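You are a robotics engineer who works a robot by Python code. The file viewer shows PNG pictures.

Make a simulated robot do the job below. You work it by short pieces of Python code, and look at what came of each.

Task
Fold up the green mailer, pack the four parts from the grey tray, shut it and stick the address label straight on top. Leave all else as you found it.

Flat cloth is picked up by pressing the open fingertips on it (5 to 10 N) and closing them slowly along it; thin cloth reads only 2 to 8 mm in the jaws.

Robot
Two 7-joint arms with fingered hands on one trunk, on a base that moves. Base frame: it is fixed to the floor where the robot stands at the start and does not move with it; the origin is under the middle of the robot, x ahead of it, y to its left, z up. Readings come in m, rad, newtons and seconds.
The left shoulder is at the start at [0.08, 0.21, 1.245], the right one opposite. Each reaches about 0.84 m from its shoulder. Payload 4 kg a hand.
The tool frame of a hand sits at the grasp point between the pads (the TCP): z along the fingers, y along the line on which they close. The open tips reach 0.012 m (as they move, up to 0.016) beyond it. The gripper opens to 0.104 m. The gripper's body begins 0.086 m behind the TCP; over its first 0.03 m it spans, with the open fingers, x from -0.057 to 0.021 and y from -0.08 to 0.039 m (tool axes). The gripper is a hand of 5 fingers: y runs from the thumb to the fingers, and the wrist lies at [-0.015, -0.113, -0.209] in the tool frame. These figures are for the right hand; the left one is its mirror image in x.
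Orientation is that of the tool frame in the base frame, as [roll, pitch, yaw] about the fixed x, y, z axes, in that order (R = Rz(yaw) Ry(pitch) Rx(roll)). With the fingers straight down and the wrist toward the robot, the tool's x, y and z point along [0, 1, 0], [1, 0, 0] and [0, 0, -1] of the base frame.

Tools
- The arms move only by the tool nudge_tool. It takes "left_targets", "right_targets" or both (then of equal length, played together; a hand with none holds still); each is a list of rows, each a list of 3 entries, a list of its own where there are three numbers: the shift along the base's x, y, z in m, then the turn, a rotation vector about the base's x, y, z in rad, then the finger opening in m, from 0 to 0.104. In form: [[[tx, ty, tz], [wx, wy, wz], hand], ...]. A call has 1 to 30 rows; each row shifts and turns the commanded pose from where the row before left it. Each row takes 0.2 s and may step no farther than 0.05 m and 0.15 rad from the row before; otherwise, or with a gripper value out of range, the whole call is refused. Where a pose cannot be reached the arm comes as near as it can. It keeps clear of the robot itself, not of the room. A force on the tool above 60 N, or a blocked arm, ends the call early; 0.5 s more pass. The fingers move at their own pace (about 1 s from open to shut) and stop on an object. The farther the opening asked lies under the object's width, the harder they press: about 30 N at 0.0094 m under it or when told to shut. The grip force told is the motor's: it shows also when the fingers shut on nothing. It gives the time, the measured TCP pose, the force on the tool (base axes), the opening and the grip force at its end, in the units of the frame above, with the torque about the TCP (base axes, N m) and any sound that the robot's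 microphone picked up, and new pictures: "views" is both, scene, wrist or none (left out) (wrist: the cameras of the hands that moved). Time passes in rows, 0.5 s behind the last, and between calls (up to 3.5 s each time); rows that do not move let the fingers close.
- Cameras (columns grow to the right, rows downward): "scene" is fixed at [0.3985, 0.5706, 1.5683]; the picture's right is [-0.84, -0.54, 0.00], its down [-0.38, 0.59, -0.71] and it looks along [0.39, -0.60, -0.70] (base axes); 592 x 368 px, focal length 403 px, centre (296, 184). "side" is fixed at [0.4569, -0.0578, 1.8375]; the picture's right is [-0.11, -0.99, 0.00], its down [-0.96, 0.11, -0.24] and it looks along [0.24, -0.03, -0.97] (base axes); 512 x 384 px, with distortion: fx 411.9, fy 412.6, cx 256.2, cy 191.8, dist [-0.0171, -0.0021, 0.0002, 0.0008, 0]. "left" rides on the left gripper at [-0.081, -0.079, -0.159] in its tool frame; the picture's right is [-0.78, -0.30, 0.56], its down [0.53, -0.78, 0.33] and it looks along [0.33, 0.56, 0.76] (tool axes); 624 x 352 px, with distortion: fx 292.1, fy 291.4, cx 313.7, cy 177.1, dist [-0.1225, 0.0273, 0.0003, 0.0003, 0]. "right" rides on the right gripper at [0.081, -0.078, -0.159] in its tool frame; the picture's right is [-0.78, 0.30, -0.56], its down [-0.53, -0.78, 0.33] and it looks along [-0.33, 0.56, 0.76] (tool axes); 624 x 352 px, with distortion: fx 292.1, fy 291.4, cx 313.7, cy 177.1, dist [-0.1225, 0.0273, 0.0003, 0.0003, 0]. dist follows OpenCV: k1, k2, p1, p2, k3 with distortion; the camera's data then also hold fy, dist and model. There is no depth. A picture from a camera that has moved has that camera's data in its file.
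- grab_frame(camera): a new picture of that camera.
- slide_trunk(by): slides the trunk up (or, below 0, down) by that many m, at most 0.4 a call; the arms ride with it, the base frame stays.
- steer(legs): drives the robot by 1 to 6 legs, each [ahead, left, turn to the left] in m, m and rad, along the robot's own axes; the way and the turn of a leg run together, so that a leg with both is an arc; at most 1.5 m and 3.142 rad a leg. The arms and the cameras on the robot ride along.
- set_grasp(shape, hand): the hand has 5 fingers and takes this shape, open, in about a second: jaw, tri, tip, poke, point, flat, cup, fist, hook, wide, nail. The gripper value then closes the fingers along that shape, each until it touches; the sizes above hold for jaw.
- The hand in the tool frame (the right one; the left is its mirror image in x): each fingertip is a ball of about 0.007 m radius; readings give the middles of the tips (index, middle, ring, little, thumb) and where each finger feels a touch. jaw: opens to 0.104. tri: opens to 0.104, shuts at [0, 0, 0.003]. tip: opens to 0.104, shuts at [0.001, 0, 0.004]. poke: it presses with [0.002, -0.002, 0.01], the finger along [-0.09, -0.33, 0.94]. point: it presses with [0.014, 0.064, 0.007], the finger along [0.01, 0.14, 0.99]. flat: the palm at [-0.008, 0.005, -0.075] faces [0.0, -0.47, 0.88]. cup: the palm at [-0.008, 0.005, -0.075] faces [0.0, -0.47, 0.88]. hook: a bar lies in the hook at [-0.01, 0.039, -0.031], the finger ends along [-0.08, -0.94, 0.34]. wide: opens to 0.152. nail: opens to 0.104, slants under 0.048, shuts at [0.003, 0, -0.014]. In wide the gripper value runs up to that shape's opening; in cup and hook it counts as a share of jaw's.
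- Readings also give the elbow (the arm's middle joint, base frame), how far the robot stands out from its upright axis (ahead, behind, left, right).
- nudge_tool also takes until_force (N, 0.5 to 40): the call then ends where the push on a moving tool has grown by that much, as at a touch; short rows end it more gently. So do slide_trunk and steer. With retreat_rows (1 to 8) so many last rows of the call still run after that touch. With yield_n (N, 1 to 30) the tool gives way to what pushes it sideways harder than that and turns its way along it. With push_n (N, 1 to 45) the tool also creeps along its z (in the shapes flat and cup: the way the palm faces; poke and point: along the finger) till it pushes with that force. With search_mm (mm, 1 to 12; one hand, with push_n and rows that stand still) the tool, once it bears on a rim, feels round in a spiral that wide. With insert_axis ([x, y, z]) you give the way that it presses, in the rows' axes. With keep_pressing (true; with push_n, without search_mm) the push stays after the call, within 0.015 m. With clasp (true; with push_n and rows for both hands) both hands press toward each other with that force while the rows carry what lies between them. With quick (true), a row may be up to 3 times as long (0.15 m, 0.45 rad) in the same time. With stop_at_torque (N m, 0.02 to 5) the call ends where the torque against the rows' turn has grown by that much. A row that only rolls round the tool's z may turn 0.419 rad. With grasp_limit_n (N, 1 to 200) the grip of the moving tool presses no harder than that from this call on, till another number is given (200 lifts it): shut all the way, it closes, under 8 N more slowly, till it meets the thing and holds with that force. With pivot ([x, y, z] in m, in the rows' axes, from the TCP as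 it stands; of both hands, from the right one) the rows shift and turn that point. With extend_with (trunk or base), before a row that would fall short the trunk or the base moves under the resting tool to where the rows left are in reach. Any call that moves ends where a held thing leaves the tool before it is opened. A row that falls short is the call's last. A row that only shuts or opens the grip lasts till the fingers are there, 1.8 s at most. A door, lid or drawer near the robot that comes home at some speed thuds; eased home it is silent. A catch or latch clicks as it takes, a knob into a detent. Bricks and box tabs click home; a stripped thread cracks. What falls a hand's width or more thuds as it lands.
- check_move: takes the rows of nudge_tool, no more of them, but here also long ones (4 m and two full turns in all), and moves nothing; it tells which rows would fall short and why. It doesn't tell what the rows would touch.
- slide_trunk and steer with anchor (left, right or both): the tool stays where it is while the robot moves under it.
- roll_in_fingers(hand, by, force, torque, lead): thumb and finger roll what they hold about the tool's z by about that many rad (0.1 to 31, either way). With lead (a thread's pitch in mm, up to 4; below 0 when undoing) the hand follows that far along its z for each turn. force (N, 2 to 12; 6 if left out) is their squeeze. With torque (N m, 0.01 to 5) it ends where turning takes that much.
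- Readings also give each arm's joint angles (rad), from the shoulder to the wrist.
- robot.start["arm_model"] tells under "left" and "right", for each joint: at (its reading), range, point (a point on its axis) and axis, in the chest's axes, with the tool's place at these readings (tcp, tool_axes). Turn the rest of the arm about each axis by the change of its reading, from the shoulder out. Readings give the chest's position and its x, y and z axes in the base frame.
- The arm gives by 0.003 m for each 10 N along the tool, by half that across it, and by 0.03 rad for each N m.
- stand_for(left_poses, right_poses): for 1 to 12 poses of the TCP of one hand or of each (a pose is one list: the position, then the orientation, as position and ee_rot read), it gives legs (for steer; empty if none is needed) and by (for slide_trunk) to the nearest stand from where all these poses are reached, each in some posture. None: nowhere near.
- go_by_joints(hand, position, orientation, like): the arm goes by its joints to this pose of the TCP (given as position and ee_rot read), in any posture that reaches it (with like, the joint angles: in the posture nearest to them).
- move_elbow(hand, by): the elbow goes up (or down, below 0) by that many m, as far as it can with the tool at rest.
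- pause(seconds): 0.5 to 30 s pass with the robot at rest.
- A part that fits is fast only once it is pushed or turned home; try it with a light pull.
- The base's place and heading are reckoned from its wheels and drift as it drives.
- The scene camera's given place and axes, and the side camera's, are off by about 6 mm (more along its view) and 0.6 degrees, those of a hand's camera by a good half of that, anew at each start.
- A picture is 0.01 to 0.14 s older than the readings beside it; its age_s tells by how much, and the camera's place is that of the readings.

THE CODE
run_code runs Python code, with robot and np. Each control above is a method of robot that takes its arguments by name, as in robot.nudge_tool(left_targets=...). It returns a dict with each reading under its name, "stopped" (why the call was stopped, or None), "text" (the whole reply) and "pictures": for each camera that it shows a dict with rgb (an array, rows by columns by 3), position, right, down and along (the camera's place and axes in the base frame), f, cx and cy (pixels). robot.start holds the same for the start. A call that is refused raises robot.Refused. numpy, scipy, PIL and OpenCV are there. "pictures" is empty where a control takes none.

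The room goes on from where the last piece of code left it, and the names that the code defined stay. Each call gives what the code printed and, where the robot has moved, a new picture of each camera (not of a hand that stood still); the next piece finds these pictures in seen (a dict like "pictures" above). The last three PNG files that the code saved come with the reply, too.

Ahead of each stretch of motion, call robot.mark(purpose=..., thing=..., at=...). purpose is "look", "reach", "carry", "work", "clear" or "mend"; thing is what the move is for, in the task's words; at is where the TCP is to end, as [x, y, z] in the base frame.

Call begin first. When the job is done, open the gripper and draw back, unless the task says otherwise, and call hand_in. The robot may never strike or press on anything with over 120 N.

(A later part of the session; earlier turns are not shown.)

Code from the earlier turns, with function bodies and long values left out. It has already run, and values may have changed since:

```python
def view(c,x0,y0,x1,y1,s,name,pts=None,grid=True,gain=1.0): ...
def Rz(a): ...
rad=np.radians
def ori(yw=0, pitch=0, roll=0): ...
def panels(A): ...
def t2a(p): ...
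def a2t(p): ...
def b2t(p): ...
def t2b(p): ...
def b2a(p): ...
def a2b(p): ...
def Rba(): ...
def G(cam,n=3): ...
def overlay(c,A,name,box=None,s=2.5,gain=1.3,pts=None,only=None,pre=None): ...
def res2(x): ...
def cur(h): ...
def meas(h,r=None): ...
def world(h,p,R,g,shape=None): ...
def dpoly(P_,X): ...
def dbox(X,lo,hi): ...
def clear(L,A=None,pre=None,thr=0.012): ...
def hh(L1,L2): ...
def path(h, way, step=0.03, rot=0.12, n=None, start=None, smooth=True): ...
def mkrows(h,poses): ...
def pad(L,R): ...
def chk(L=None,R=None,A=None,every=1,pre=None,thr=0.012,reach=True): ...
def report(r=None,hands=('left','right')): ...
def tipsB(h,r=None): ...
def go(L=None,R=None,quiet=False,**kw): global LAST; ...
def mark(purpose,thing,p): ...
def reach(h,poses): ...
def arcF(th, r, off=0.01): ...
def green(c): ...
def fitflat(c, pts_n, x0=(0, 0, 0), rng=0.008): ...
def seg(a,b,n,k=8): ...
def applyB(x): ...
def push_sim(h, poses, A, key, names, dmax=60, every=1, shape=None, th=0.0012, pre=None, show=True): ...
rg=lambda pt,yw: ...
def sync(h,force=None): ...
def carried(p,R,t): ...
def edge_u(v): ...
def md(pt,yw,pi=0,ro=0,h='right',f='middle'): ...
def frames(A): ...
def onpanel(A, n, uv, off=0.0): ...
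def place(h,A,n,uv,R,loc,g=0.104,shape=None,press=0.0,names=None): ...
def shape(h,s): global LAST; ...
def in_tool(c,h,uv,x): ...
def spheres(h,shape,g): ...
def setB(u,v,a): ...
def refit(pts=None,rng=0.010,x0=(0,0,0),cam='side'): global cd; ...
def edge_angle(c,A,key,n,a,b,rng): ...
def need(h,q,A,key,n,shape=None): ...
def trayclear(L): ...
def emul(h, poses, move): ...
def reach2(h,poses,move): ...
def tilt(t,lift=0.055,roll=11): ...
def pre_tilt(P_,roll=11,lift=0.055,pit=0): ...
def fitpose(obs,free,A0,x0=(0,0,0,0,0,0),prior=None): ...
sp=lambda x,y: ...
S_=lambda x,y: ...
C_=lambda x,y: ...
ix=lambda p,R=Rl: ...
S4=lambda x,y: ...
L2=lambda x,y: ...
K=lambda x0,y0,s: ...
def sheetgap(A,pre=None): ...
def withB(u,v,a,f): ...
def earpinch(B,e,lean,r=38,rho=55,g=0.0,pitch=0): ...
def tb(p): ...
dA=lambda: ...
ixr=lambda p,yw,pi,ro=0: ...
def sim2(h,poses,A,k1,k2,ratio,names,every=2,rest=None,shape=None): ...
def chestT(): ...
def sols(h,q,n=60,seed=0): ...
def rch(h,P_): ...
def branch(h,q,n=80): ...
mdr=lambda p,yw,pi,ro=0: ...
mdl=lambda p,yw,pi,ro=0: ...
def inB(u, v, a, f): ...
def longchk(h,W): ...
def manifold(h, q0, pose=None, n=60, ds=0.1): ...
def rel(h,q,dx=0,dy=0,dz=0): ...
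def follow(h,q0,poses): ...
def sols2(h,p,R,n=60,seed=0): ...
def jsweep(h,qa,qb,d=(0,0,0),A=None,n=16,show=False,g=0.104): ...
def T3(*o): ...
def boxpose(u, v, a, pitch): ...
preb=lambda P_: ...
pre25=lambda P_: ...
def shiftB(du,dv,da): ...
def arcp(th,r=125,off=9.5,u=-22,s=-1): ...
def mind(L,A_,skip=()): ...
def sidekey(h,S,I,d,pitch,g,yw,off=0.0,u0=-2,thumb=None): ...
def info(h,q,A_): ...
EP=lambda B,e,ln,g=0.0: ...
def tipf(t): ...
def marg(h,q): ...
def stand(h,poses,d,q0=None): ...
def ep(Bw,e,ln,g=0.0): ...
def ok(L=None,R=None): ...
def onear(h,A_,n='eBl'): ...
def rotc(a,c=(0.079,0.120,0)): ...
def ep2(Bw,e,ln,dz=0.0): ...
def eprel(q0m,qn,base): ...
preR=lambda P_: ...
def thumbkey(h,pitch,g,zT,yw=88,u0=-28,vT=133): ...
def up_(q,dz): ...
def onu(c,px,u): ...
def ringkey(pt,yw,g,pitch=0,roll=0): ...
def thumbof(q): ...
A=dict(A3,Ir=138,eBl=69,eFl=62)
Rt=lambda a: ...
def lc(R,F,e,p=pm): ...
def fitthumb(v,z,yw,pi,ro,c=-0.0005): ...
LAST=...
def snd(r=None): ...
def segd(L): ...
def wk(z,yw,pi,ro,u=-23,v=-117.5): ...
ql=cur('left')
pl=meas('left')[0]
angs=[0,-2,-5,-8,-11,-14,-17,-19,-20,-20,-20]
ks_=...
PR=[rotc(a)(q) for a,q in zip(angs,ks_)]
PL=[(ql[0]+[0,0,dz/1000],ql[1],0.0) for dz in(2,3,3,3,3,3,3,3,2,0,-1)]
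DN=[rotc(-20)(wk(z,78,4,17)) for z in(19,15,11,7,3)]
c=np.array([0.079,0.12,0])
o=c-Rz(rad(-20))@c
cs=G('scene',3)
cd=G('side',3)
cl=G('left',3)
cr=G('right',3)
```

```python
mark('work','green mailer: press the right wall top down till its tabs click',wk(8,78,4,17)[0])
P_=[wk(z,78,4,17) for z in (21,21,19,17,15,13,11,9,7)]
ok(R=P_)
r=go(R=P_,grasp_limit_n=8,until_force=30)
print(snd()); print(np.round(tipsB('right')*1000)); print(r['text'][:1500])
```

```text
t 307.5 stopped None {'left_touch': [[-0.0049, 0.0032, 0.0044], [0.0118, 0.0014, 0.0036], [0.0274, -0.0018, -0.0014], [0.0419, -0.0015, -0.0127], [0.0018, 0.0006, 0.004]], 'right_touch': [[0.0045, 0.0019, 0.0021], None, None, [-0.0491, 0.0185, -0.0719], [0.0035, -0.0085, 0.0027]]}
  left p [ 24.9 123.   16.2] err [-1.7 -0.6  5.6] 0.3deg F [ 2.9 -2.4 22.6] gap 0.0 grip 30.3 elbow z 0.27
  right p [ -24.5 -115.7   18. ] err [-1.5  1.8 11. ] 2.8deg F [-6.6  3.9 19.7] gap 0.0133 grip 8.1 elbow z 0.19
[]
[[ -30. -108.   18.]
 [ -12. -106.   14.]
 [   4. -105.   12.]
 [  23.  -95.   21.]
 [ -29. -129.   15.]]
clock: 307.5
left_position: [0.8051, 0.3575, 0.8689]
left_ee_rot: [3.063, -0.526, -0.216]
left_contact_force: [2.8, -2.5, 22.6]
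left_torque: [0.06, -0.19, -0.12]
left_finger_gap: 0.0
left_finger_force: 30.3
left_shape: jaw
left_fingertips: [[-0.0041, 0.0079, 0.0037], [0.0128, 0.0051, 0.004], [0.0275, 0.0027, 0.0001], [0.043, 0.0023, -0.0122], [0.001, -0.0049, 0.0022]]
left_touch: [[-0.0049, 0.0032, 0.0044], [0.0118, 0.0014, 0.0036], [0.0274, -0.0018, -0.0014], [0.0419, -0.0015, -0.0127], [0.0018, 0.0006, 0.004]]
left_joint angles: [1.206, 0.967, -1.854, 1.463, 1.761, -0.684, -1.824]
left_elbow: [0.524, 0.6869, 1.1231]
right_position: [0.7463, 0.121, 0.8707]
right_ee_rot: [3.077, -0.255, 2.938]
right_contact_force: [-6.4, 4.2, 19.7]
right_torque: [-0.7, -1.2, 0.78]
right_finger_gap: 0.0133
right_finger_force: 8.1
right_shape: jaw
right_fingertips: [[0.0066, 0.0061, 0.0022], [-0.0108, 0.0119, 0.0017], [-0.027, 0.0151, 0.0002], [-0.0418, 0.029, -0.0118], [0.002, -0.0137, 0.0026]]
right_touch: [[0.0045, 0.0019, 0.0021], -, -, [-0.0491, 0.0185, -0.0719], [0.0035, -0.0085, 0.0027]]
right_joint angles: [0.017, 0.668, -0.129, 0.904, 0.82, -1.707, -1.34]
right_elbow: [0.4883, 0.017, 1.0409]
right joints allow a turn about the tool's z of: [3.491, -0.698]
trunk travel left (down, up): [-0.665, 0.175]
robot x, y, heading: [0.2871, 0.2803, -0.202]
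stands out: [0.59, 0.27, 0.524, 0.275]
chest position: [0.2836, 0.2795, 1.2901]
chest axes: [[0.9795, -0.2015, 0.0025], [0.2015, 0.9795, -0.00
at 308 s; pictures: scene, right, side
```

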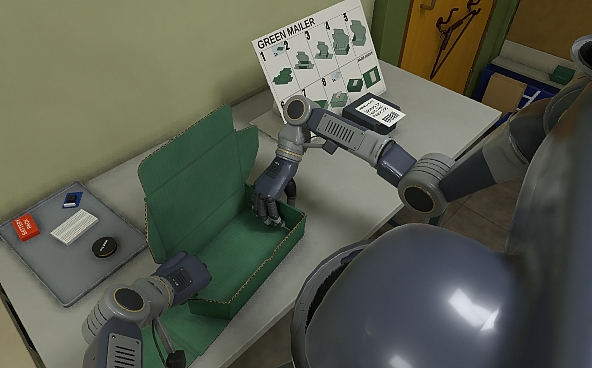

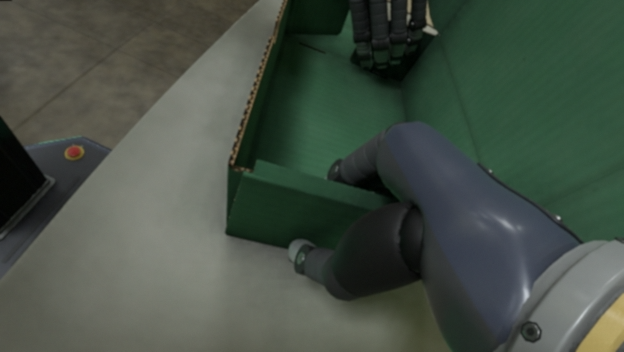

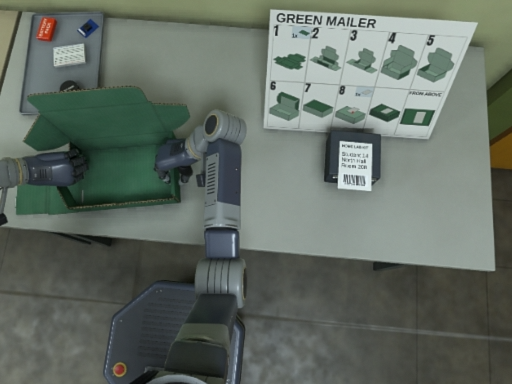

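```python
cs=G('scene',4); cd=G('side',4); cl=G('left',4); cr=G('right',4)
overlay(cr,A,'a.png',(200,100,440,300),5,1.8,only=['F','Sr','Ir','eFr','base','Pr'])
view(cs,230,170,320,260,10,'b.png',gain=1.7); view(cd,120,120,220,220,9,'c.png',gain=1.7)
print(list(panels(A)))
```

```text
['base', 'F', 'B', 'L', 'T', 'eFl', 'eBl', 'Dl', 'Sl', 'Pl', 'Il', 'slotl-42', 'slotl42', 'eFr', 'eBr', 'Dr', 'Sr', 'Pr', 'Ir', 'slotr-42', 'slotr42']
at 308 s; pictures: a.png, b.png, c.png
```

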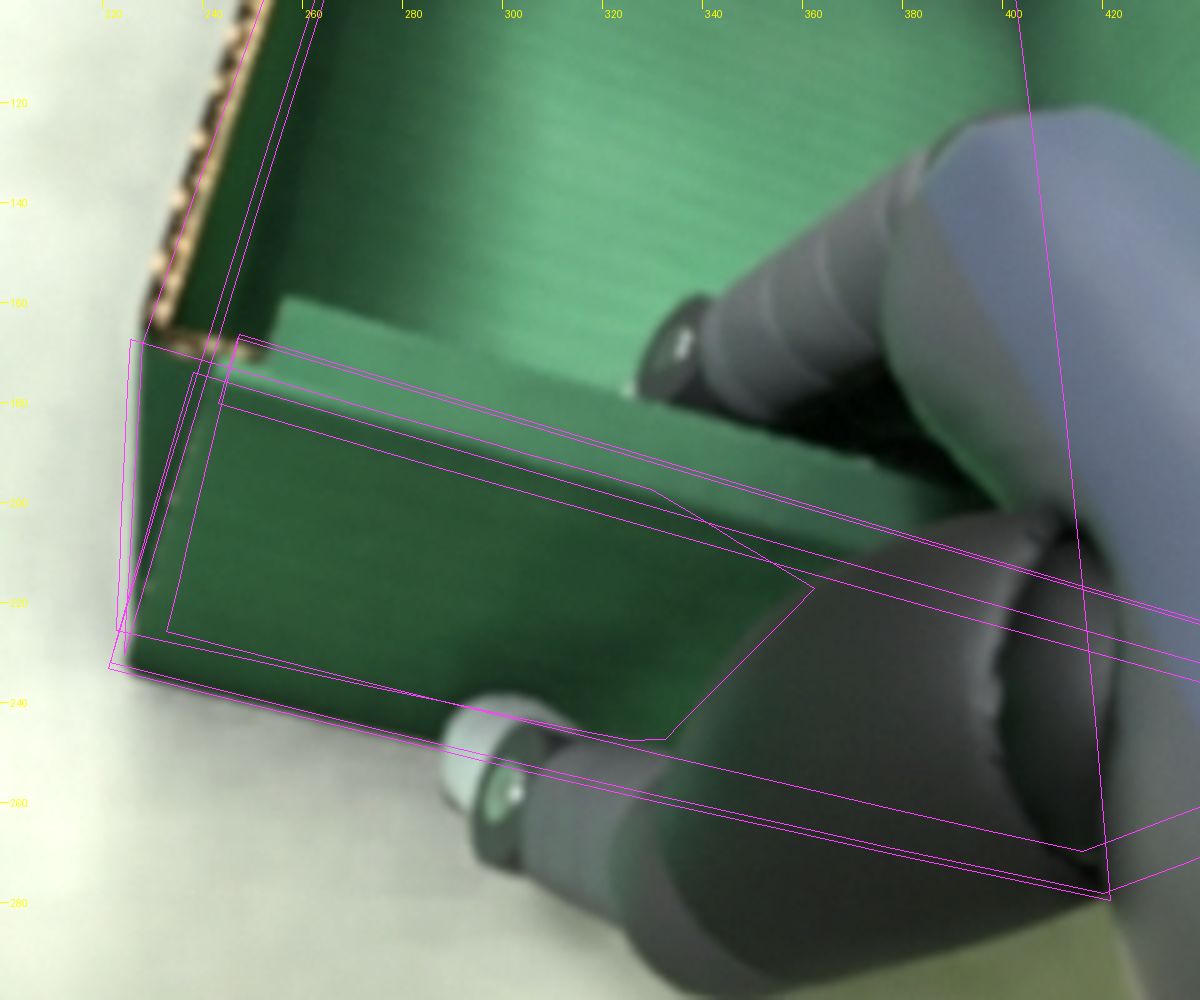

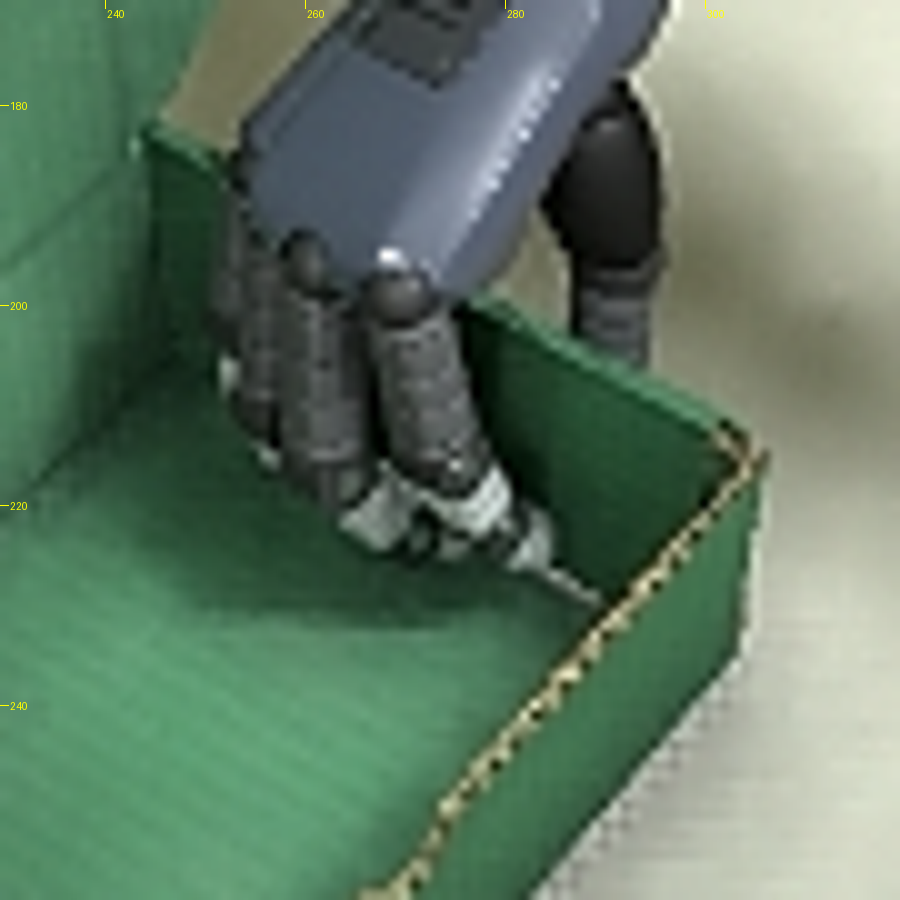

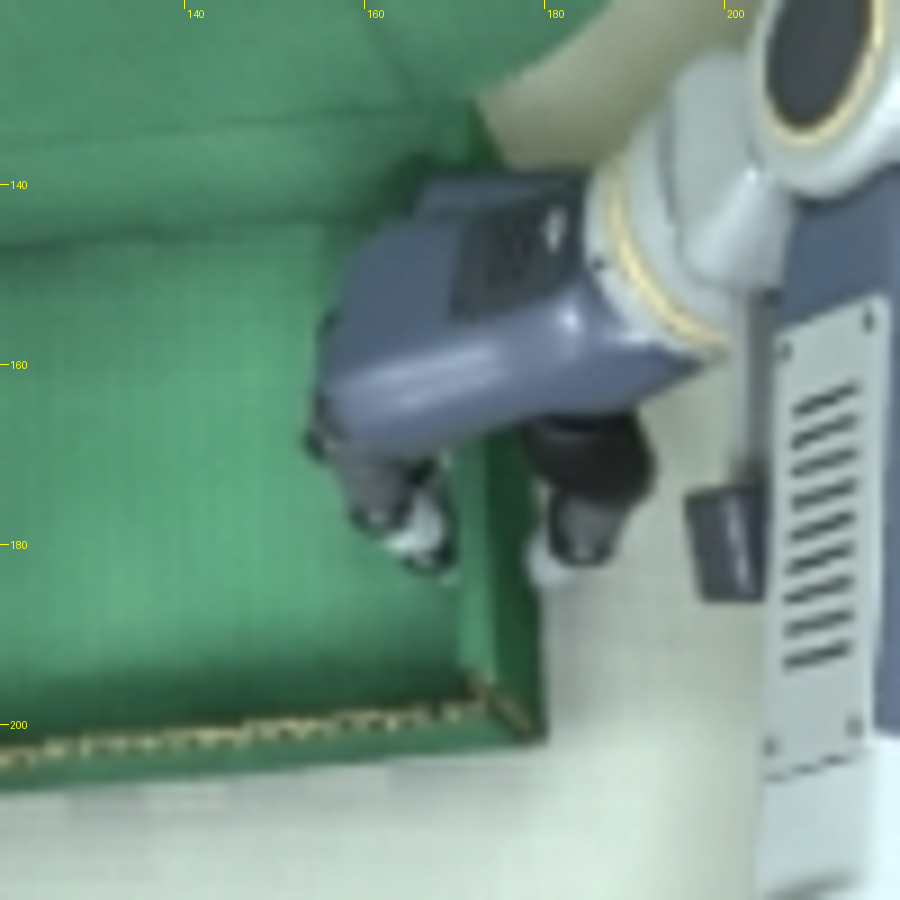

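```python
P_=[wk(z,78,4,17) for z in (6,5,4,4,4,4)]
r=go(R=P_,grasp_limit_n=25)
print(snd()); print(np.round(tipsB('right')*1000)); print(r['right_torque'])
cs=G('scene',4); cr=G('right',4)
overlay(cr,A,'a.png',(200,100,440,300),5,1.8,only=['F','Sr','Ir','eFr','base','Pr'])
view(cs,230,170,320,260,10,'b.png',gain=1.7)
```

```text
t 308.8 stopped None {'left_mean force': [3.31, -2.14, 21.81], 'left_touch': [[-0.0048, 0.0043, 0.0037], [0.0113, 0.0012, 0.0039], [0.0272, -0.0027, -0.0002], [0.042, -0.0026, -0.0133], [0.0023, 0.0001, 0.0028]], 'right_mean force': [-6.94, 2.68, 25.14], 'right_touch': [[0.0073, 0.0014, 0.0021], [-0.0103, 0.0044, 0.0024], [-0.0276, 0.0068, -0.0019], [-0.0494, 0.0179, -0.0721], [0.0028, -0.0082, 0.0026]]}
  left p [ 24.8 123.1  16.2] err [-1.8 -0.5  5.6] 0.2deg F [ 4.1 -1.7 21.8] gap 0.0 grip 30.2 elbow z 0.27
  right p [ -24.7 -116.1   17. ] err [-1.7  1.4 13. ] 3.3deg F [-6.5  2.6 25. ] gap 0.0092 grip 25.3 elbow z 0.19
[]
[[ -32. -110.   16.]
 [ -14. -108.   13.]
 [   4. -108.   11.]
 [  23.  -97.   21.]
 [ -28. -128.   15.]]
[-0.85, -1.23, 0.99]
at 309 s; pictures: scene, right, side, a.png, b.png
```

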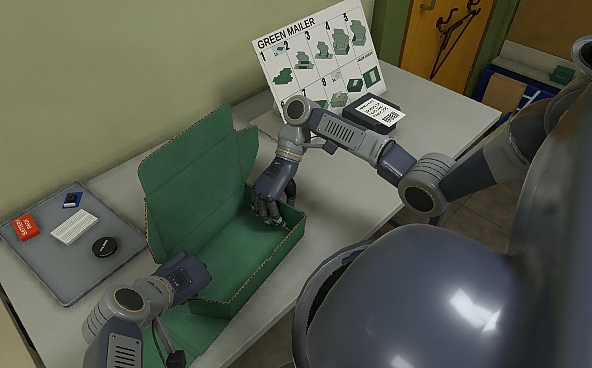

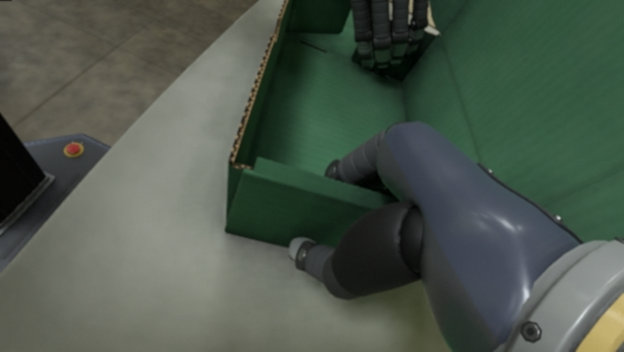

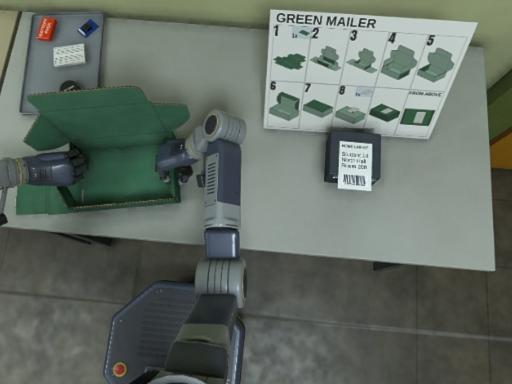

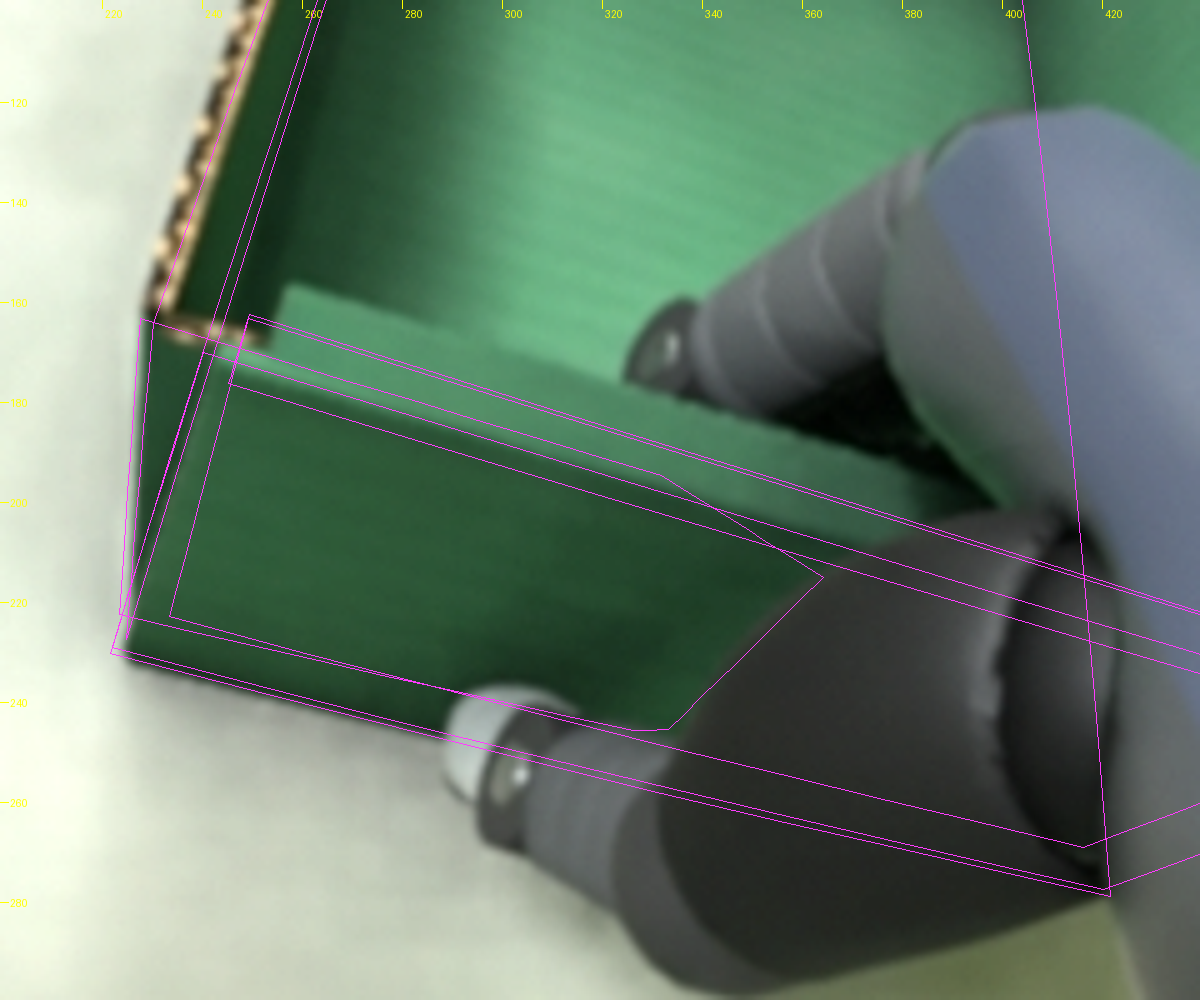

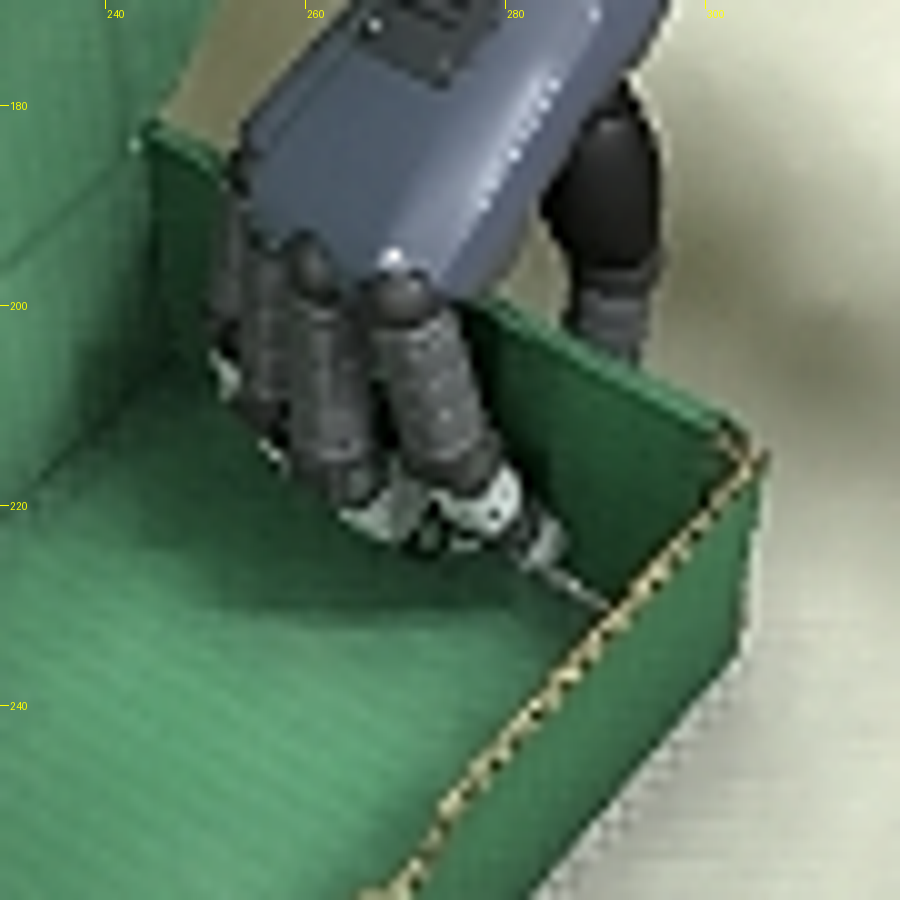

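```python
cr=G('right',6); cs=G('scene',6); cd=G('side',6)
view(cr,220,145,300,245,12,'a.png',gain=2.0)
view(cs,270,195,315,245,20,'b.png',gain=2.0)
print('cam',np.round(t2b(cr['position'])*1000), np.round(t2b(cs['position'])*1000), np.round(t2b(cd['position'])*1000))
p,R=meas('right'); print(np.round((p+R@np.array(LAST['right_touch']).T.T[3])*1000,1))
for t in LAST['right_touch']: print(np.round((p+R@np.array(t))*1000,1))
```

```text
cam [ -79. -195.  186.] [-386.  331.  715.] [-308. -297.  986.]
[  42.4 -113.4   75.7]
[ -31.9 -113.4   16.8]
[ -14.6 -113.1   12.4]
[   3.4 -113.8   12.4]
[  42.4 -113.4   75.7]
[ -29.4 -123.4   14.6]
at 309 s; pictures: a.png, b.png
```

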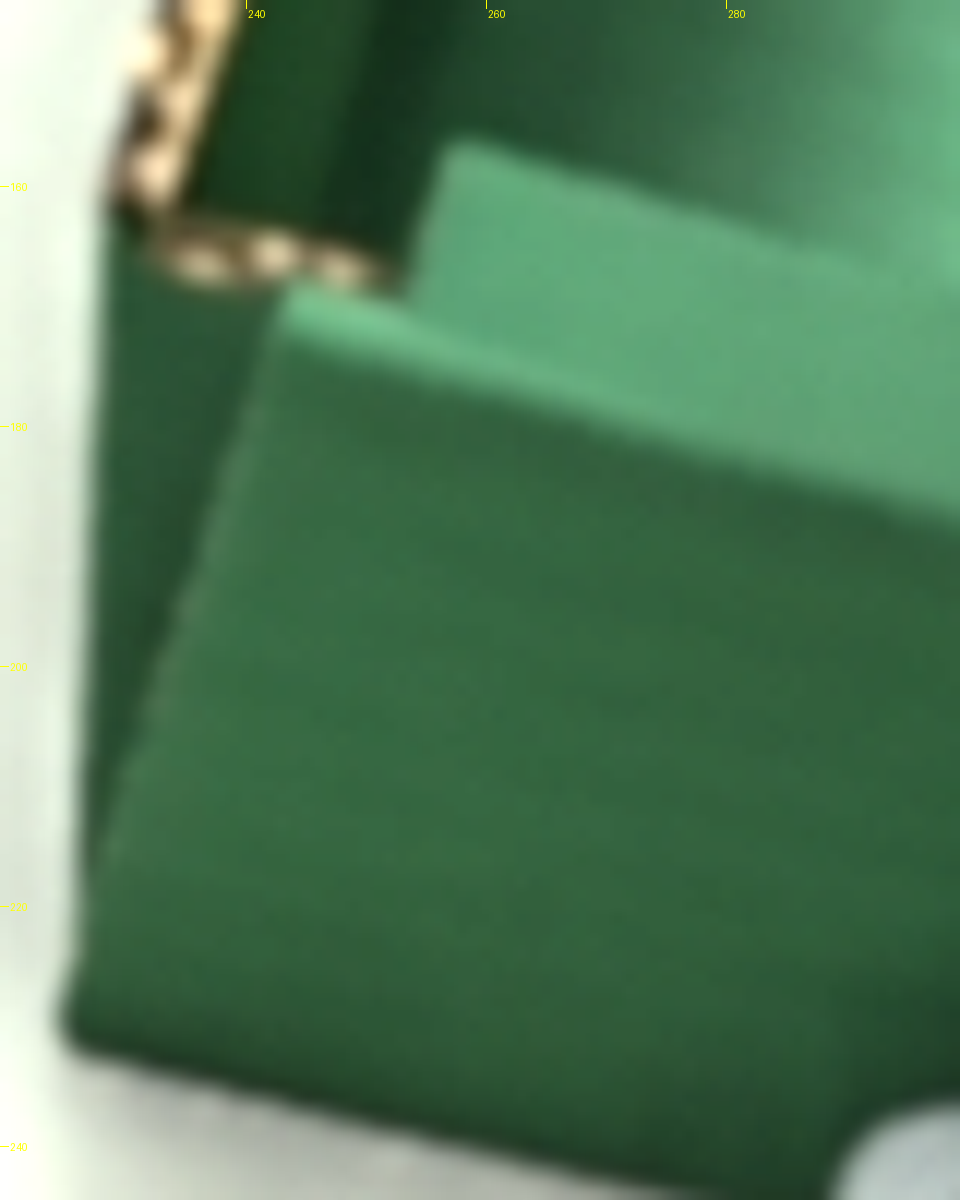

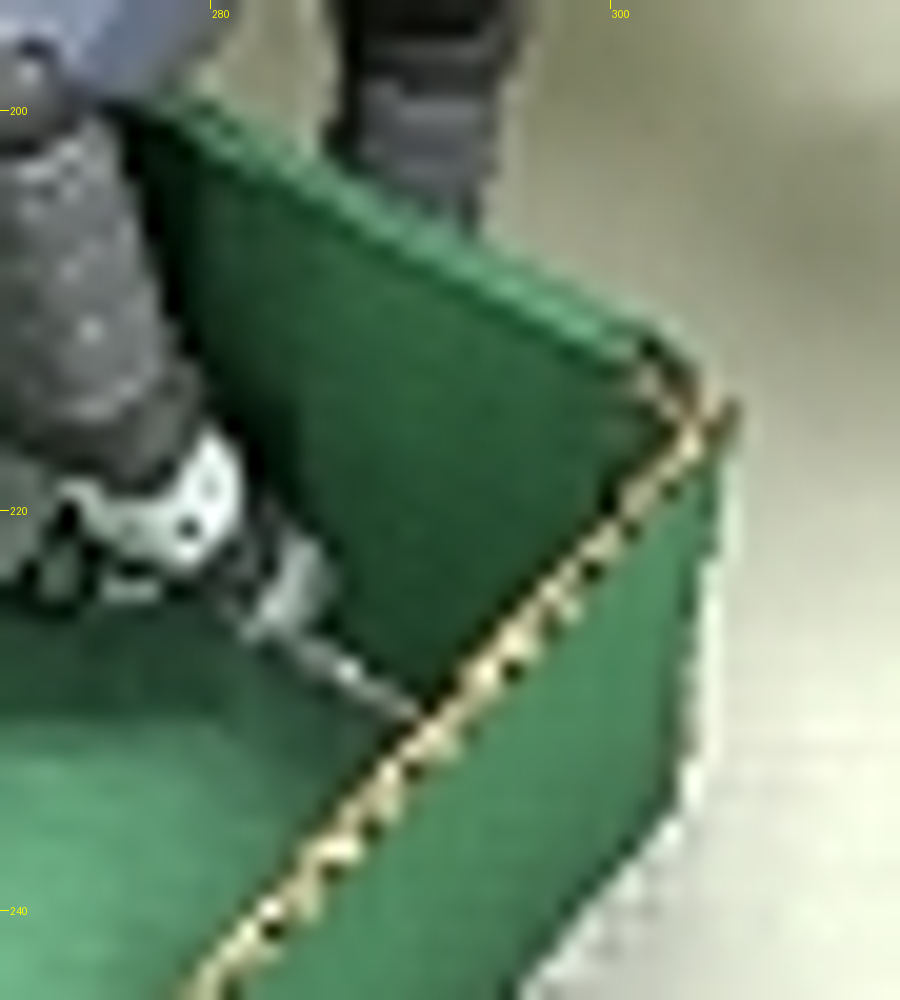

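```python
P_=[wk(z,78,4,17) for z in (4,4,3,2,1,1,1,1)]
r=go(R=P_,grasp_limit_n=200)
print(snd()); print(np.round(tipsB('right')*1000)); print(r['right_torque'])
p,R=meas('right')
for t in LAST['right_touch']: print(None if t is None else np.round((p+R@np.array(t))*1000,1))
cs=G('scene',6); cr=G('right',6)
view(cr,220,145,300,245,10,'a.png',gain=2.0)
view(cs,270,195,315,245,20,'b.png',gain=2.0)
print(r['text'][1500:])
```

```text
t 310.5 stopped None {'left_mean force': [4.86, -2.43, 21.0], 'left_touch': [[-0.0051, 0.0049, 0.0038], [0.0117, 0.0003, 0.0034], [0.0268, -0.001, -0.0009], [0.0415, -0.0025, -0.0131], [0.0015, 0.0005, 0.0025]], 'right_mean force': [-8.1, 1.87, 31.51], 'right_touch': [[0.0084, -0.0002, 0.0014], [-0.0109, 0.0038, 0.0017], [-0.0277, 0.0072, -0.001], [-0.049, 0.0177, -0.0722], [0.0035, -0.0081, 0.003]]}
  left p [ 24.7 123.3  16.2] err [-1.9 -0.3  5.6] 0.2deg F [ 4.8 -3.  20.3] gap 0.0 grip 29.9 elbow z 0.27
  right p [ -22.5 -116.5   16.1] err [ 0.5  1.  15.1] 3.7deg F [-7.8  2.4 31.3] gap 0.0088 grip 29.9 elbow z 0.19
[]
[[ -31. -111.   16.]
 [ -11. -109.   13.]
 [   6. -110.   12.]
 [  25.  -98.   19.]
 [ -27. -128.   13.]]
[-0.96, -1.27, 1.15]
[ -30.9 -115.3   16.7]
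[ -11.8 -114.2   12. ]
[   5.5 -113.6   10.8]
[  44.1 -113.5   75.2]
[ -27.9 -123.6   13.5]
[0.591, 0.27, 0.524, 0.275]
chest position: [0.2827, 0.2796, 1.2894]
chest axes: [[0.9795, -0.2016, 0.0035], [0.2016, 0.9795, -0.0003], [-0.0033, 0.001, 1.0]]
at 311 s; pictures: scene, side, a.png, b.png
```

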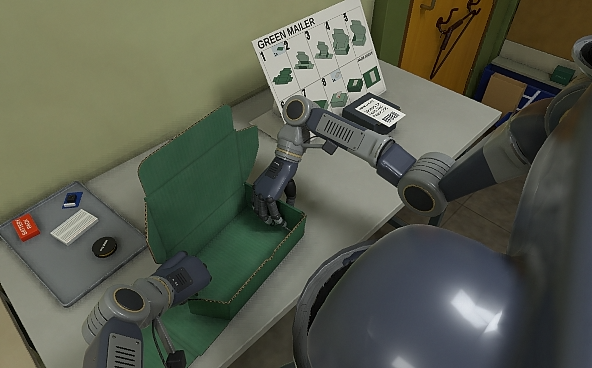

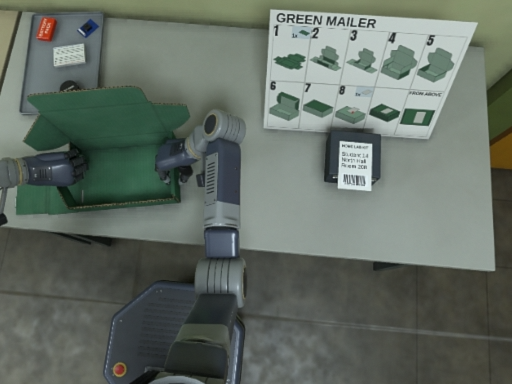

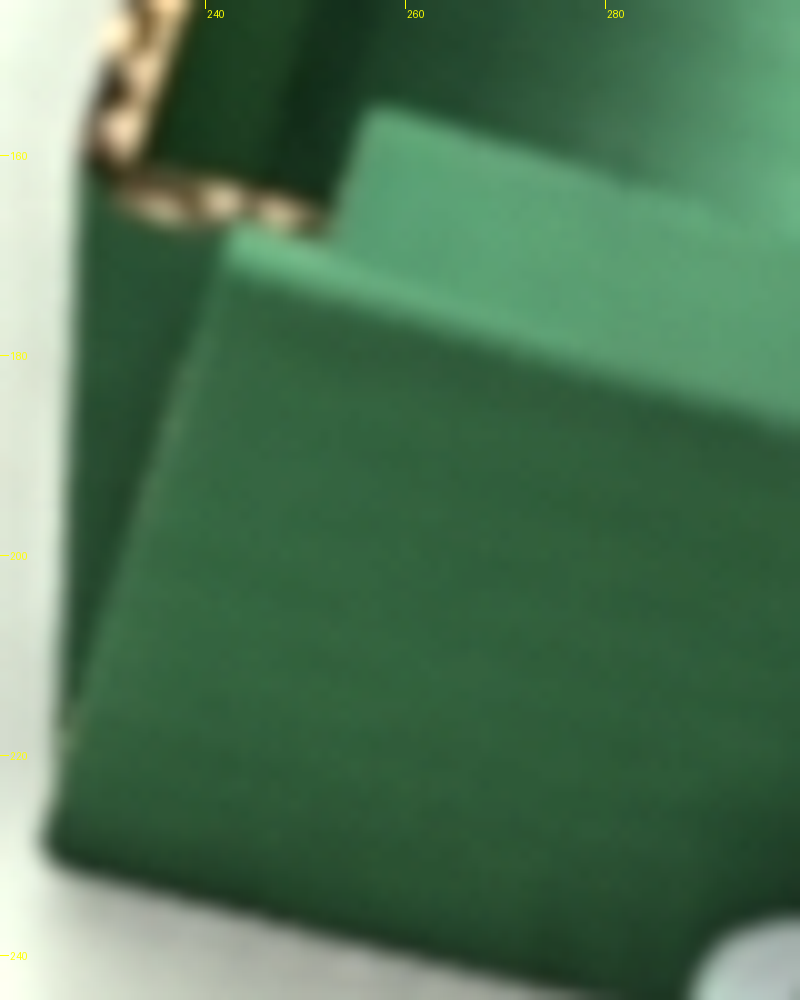

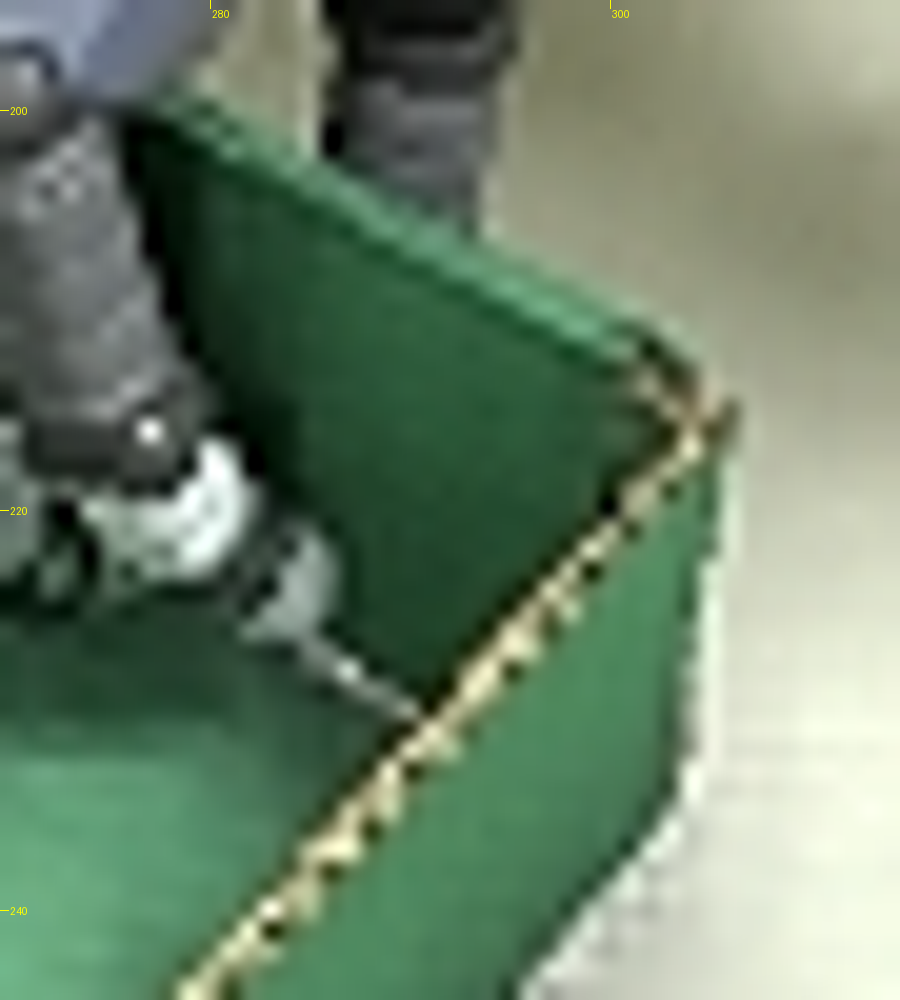

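```python
cs=G('scene',10); cl=G('left',4); cr=G('right',6)
overlay(cs,A,'a.png',(225,170,315,260),11,1.8,only=['base','slotr-42','slotr42','Ir','Sr','F'])
view(cs,120,270,250,368,8,'b.png',gain=1.8)
view(cr,270,0,450,110,6,'c.png',gain=1.8)
```

```text
at 311 s; pictures: a.png, b.png, c.png
```

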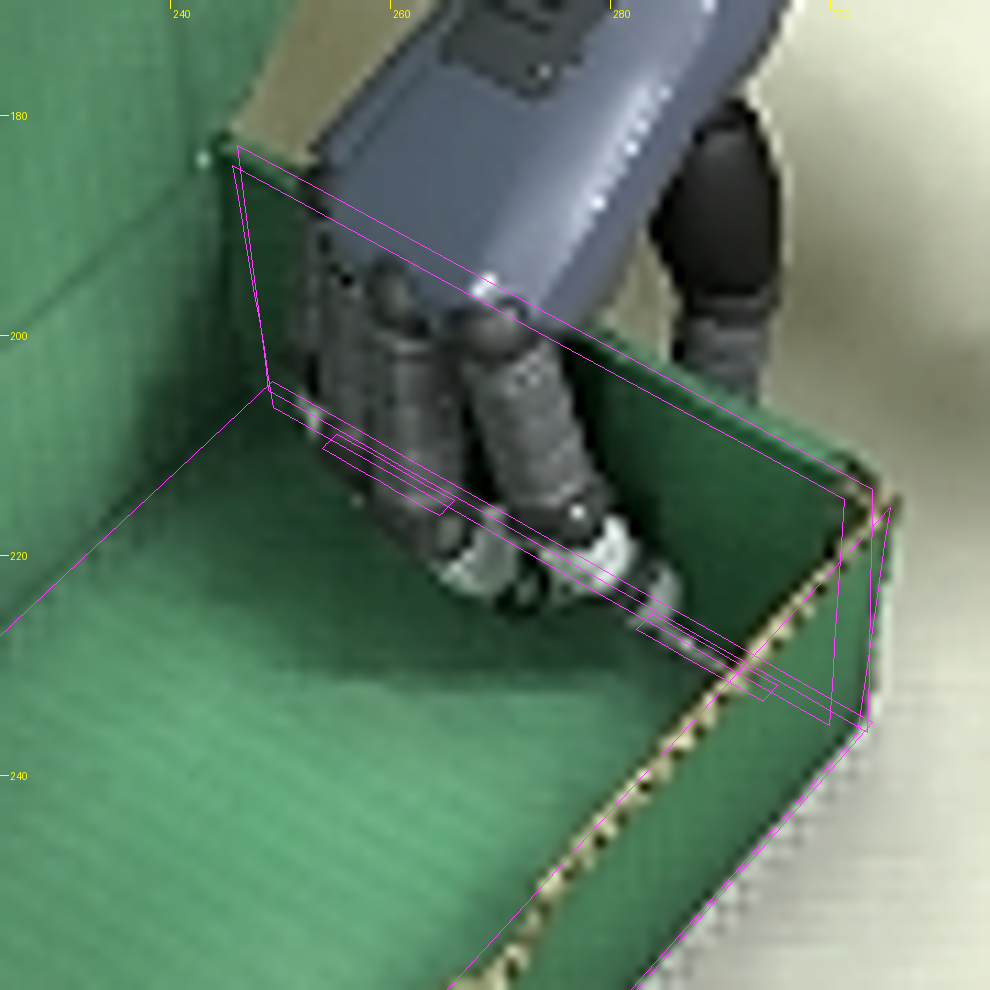

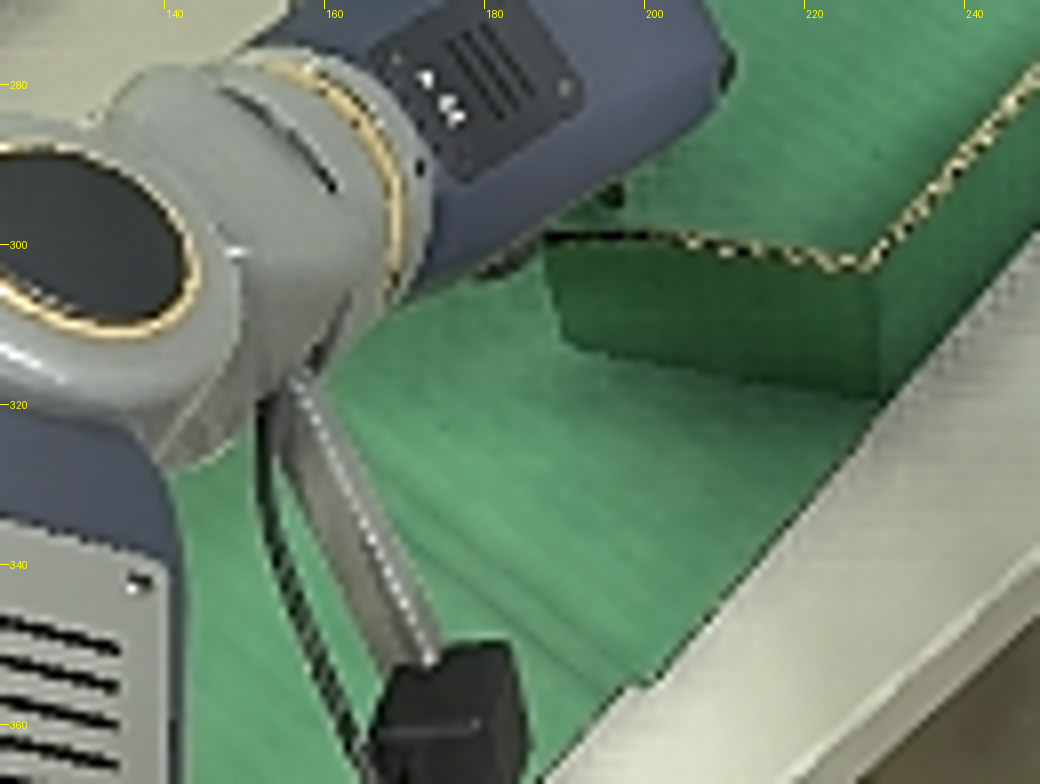

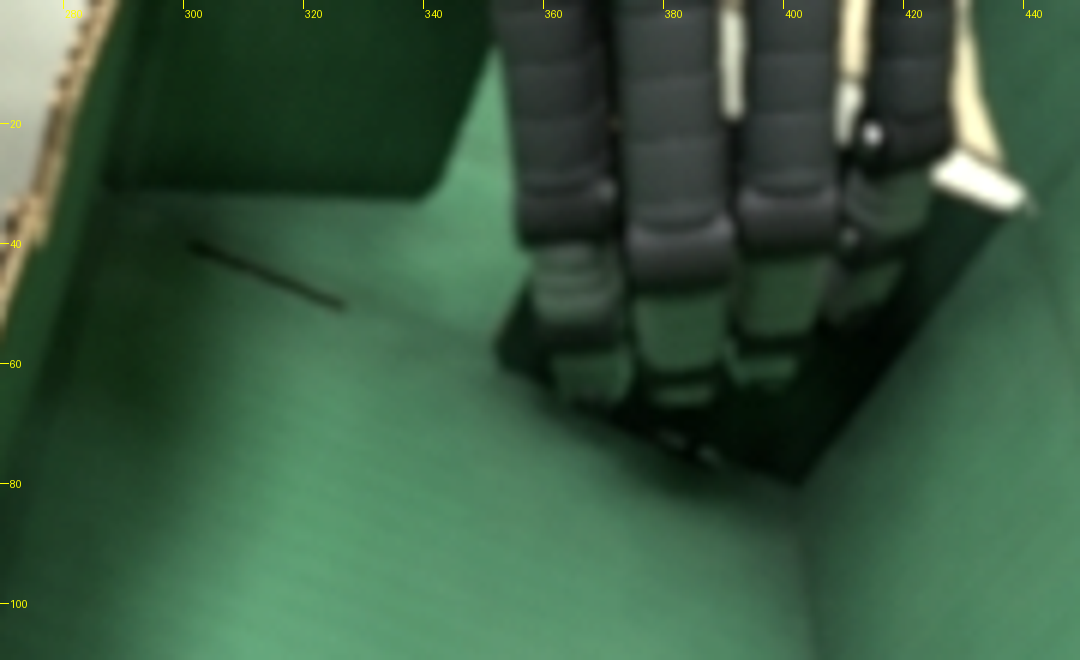

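```python
cd=G('side',8)
view(cd,0,140,110,230,10,'a.png',gain=1.6)
overlay(cl,A,'b.png',None,2,1.5,only=['Sl','Pl','Il','slotl-42','slotl42','eFl','F','base'])
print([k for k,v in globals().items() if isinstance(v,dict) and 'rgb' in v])
```

```text
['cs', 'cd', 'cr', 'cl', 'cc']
at 311 s; pictures: a.png, b.png
```

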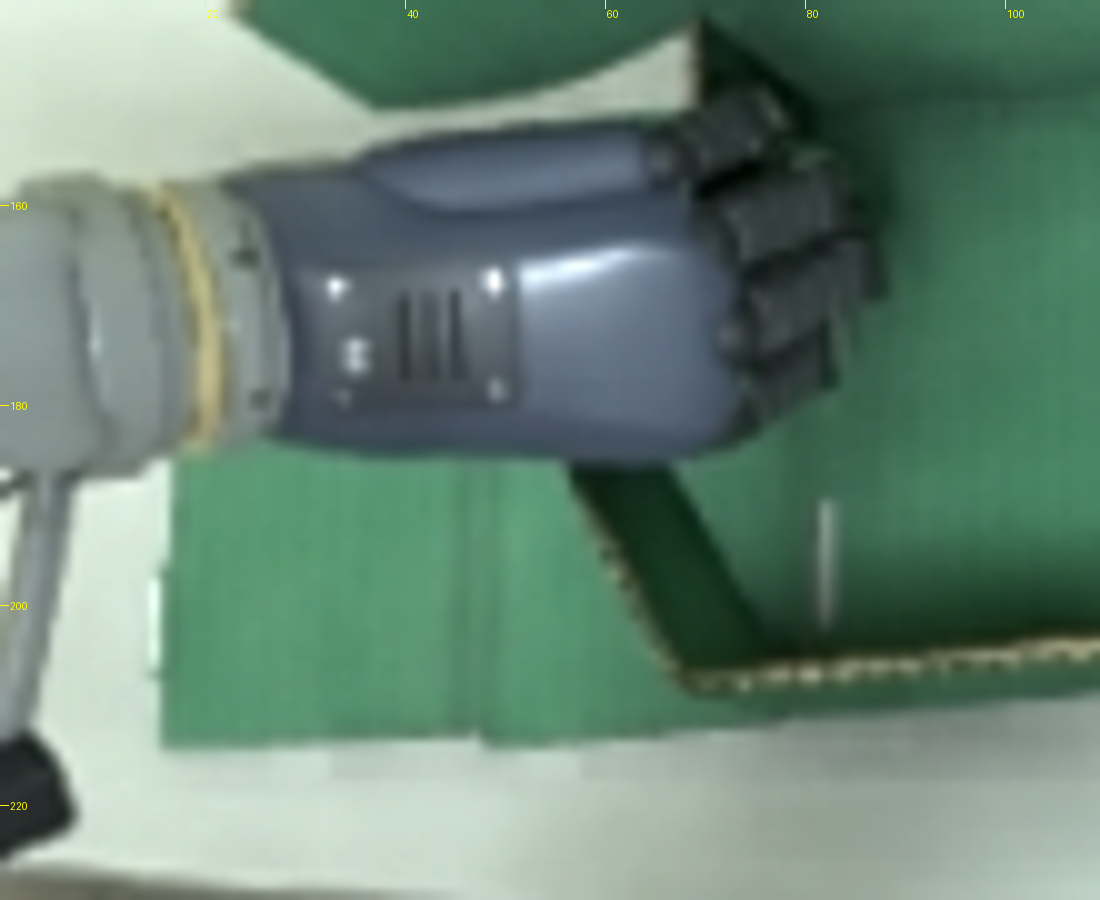

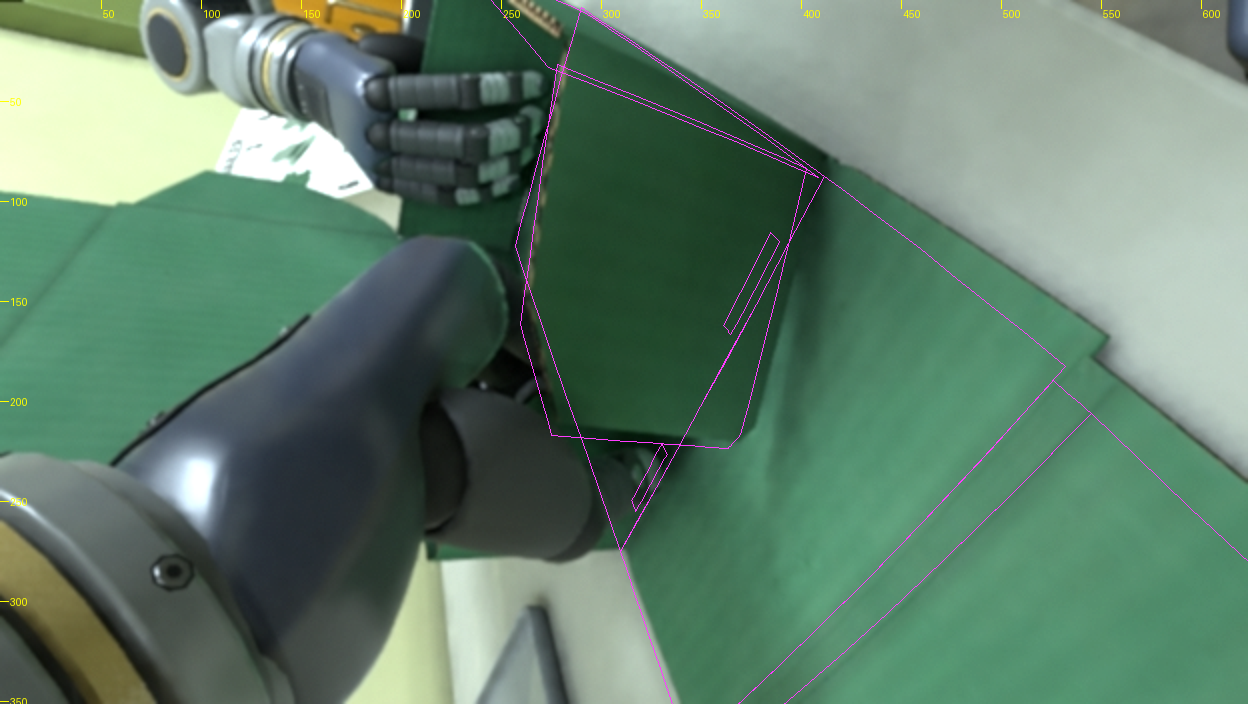

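```python
overlay(cs,A,'a.png',(130,95,320,330),4.5,1.8,only=['base','B','L','F','eBl','Sr'])
overlay(cr,A,'b.png',None,2,1.8,only=['base','B','L','F','eBl','Sr','slotl-42'])
overlay(cd,A,'c.png',(0,80,200,230),6,1.6,only=['base','B','L','F','Sr','slotl-42','Sl','Il'])
```

```text
at 311 s; pictures: a.png, b.png, c.png
```

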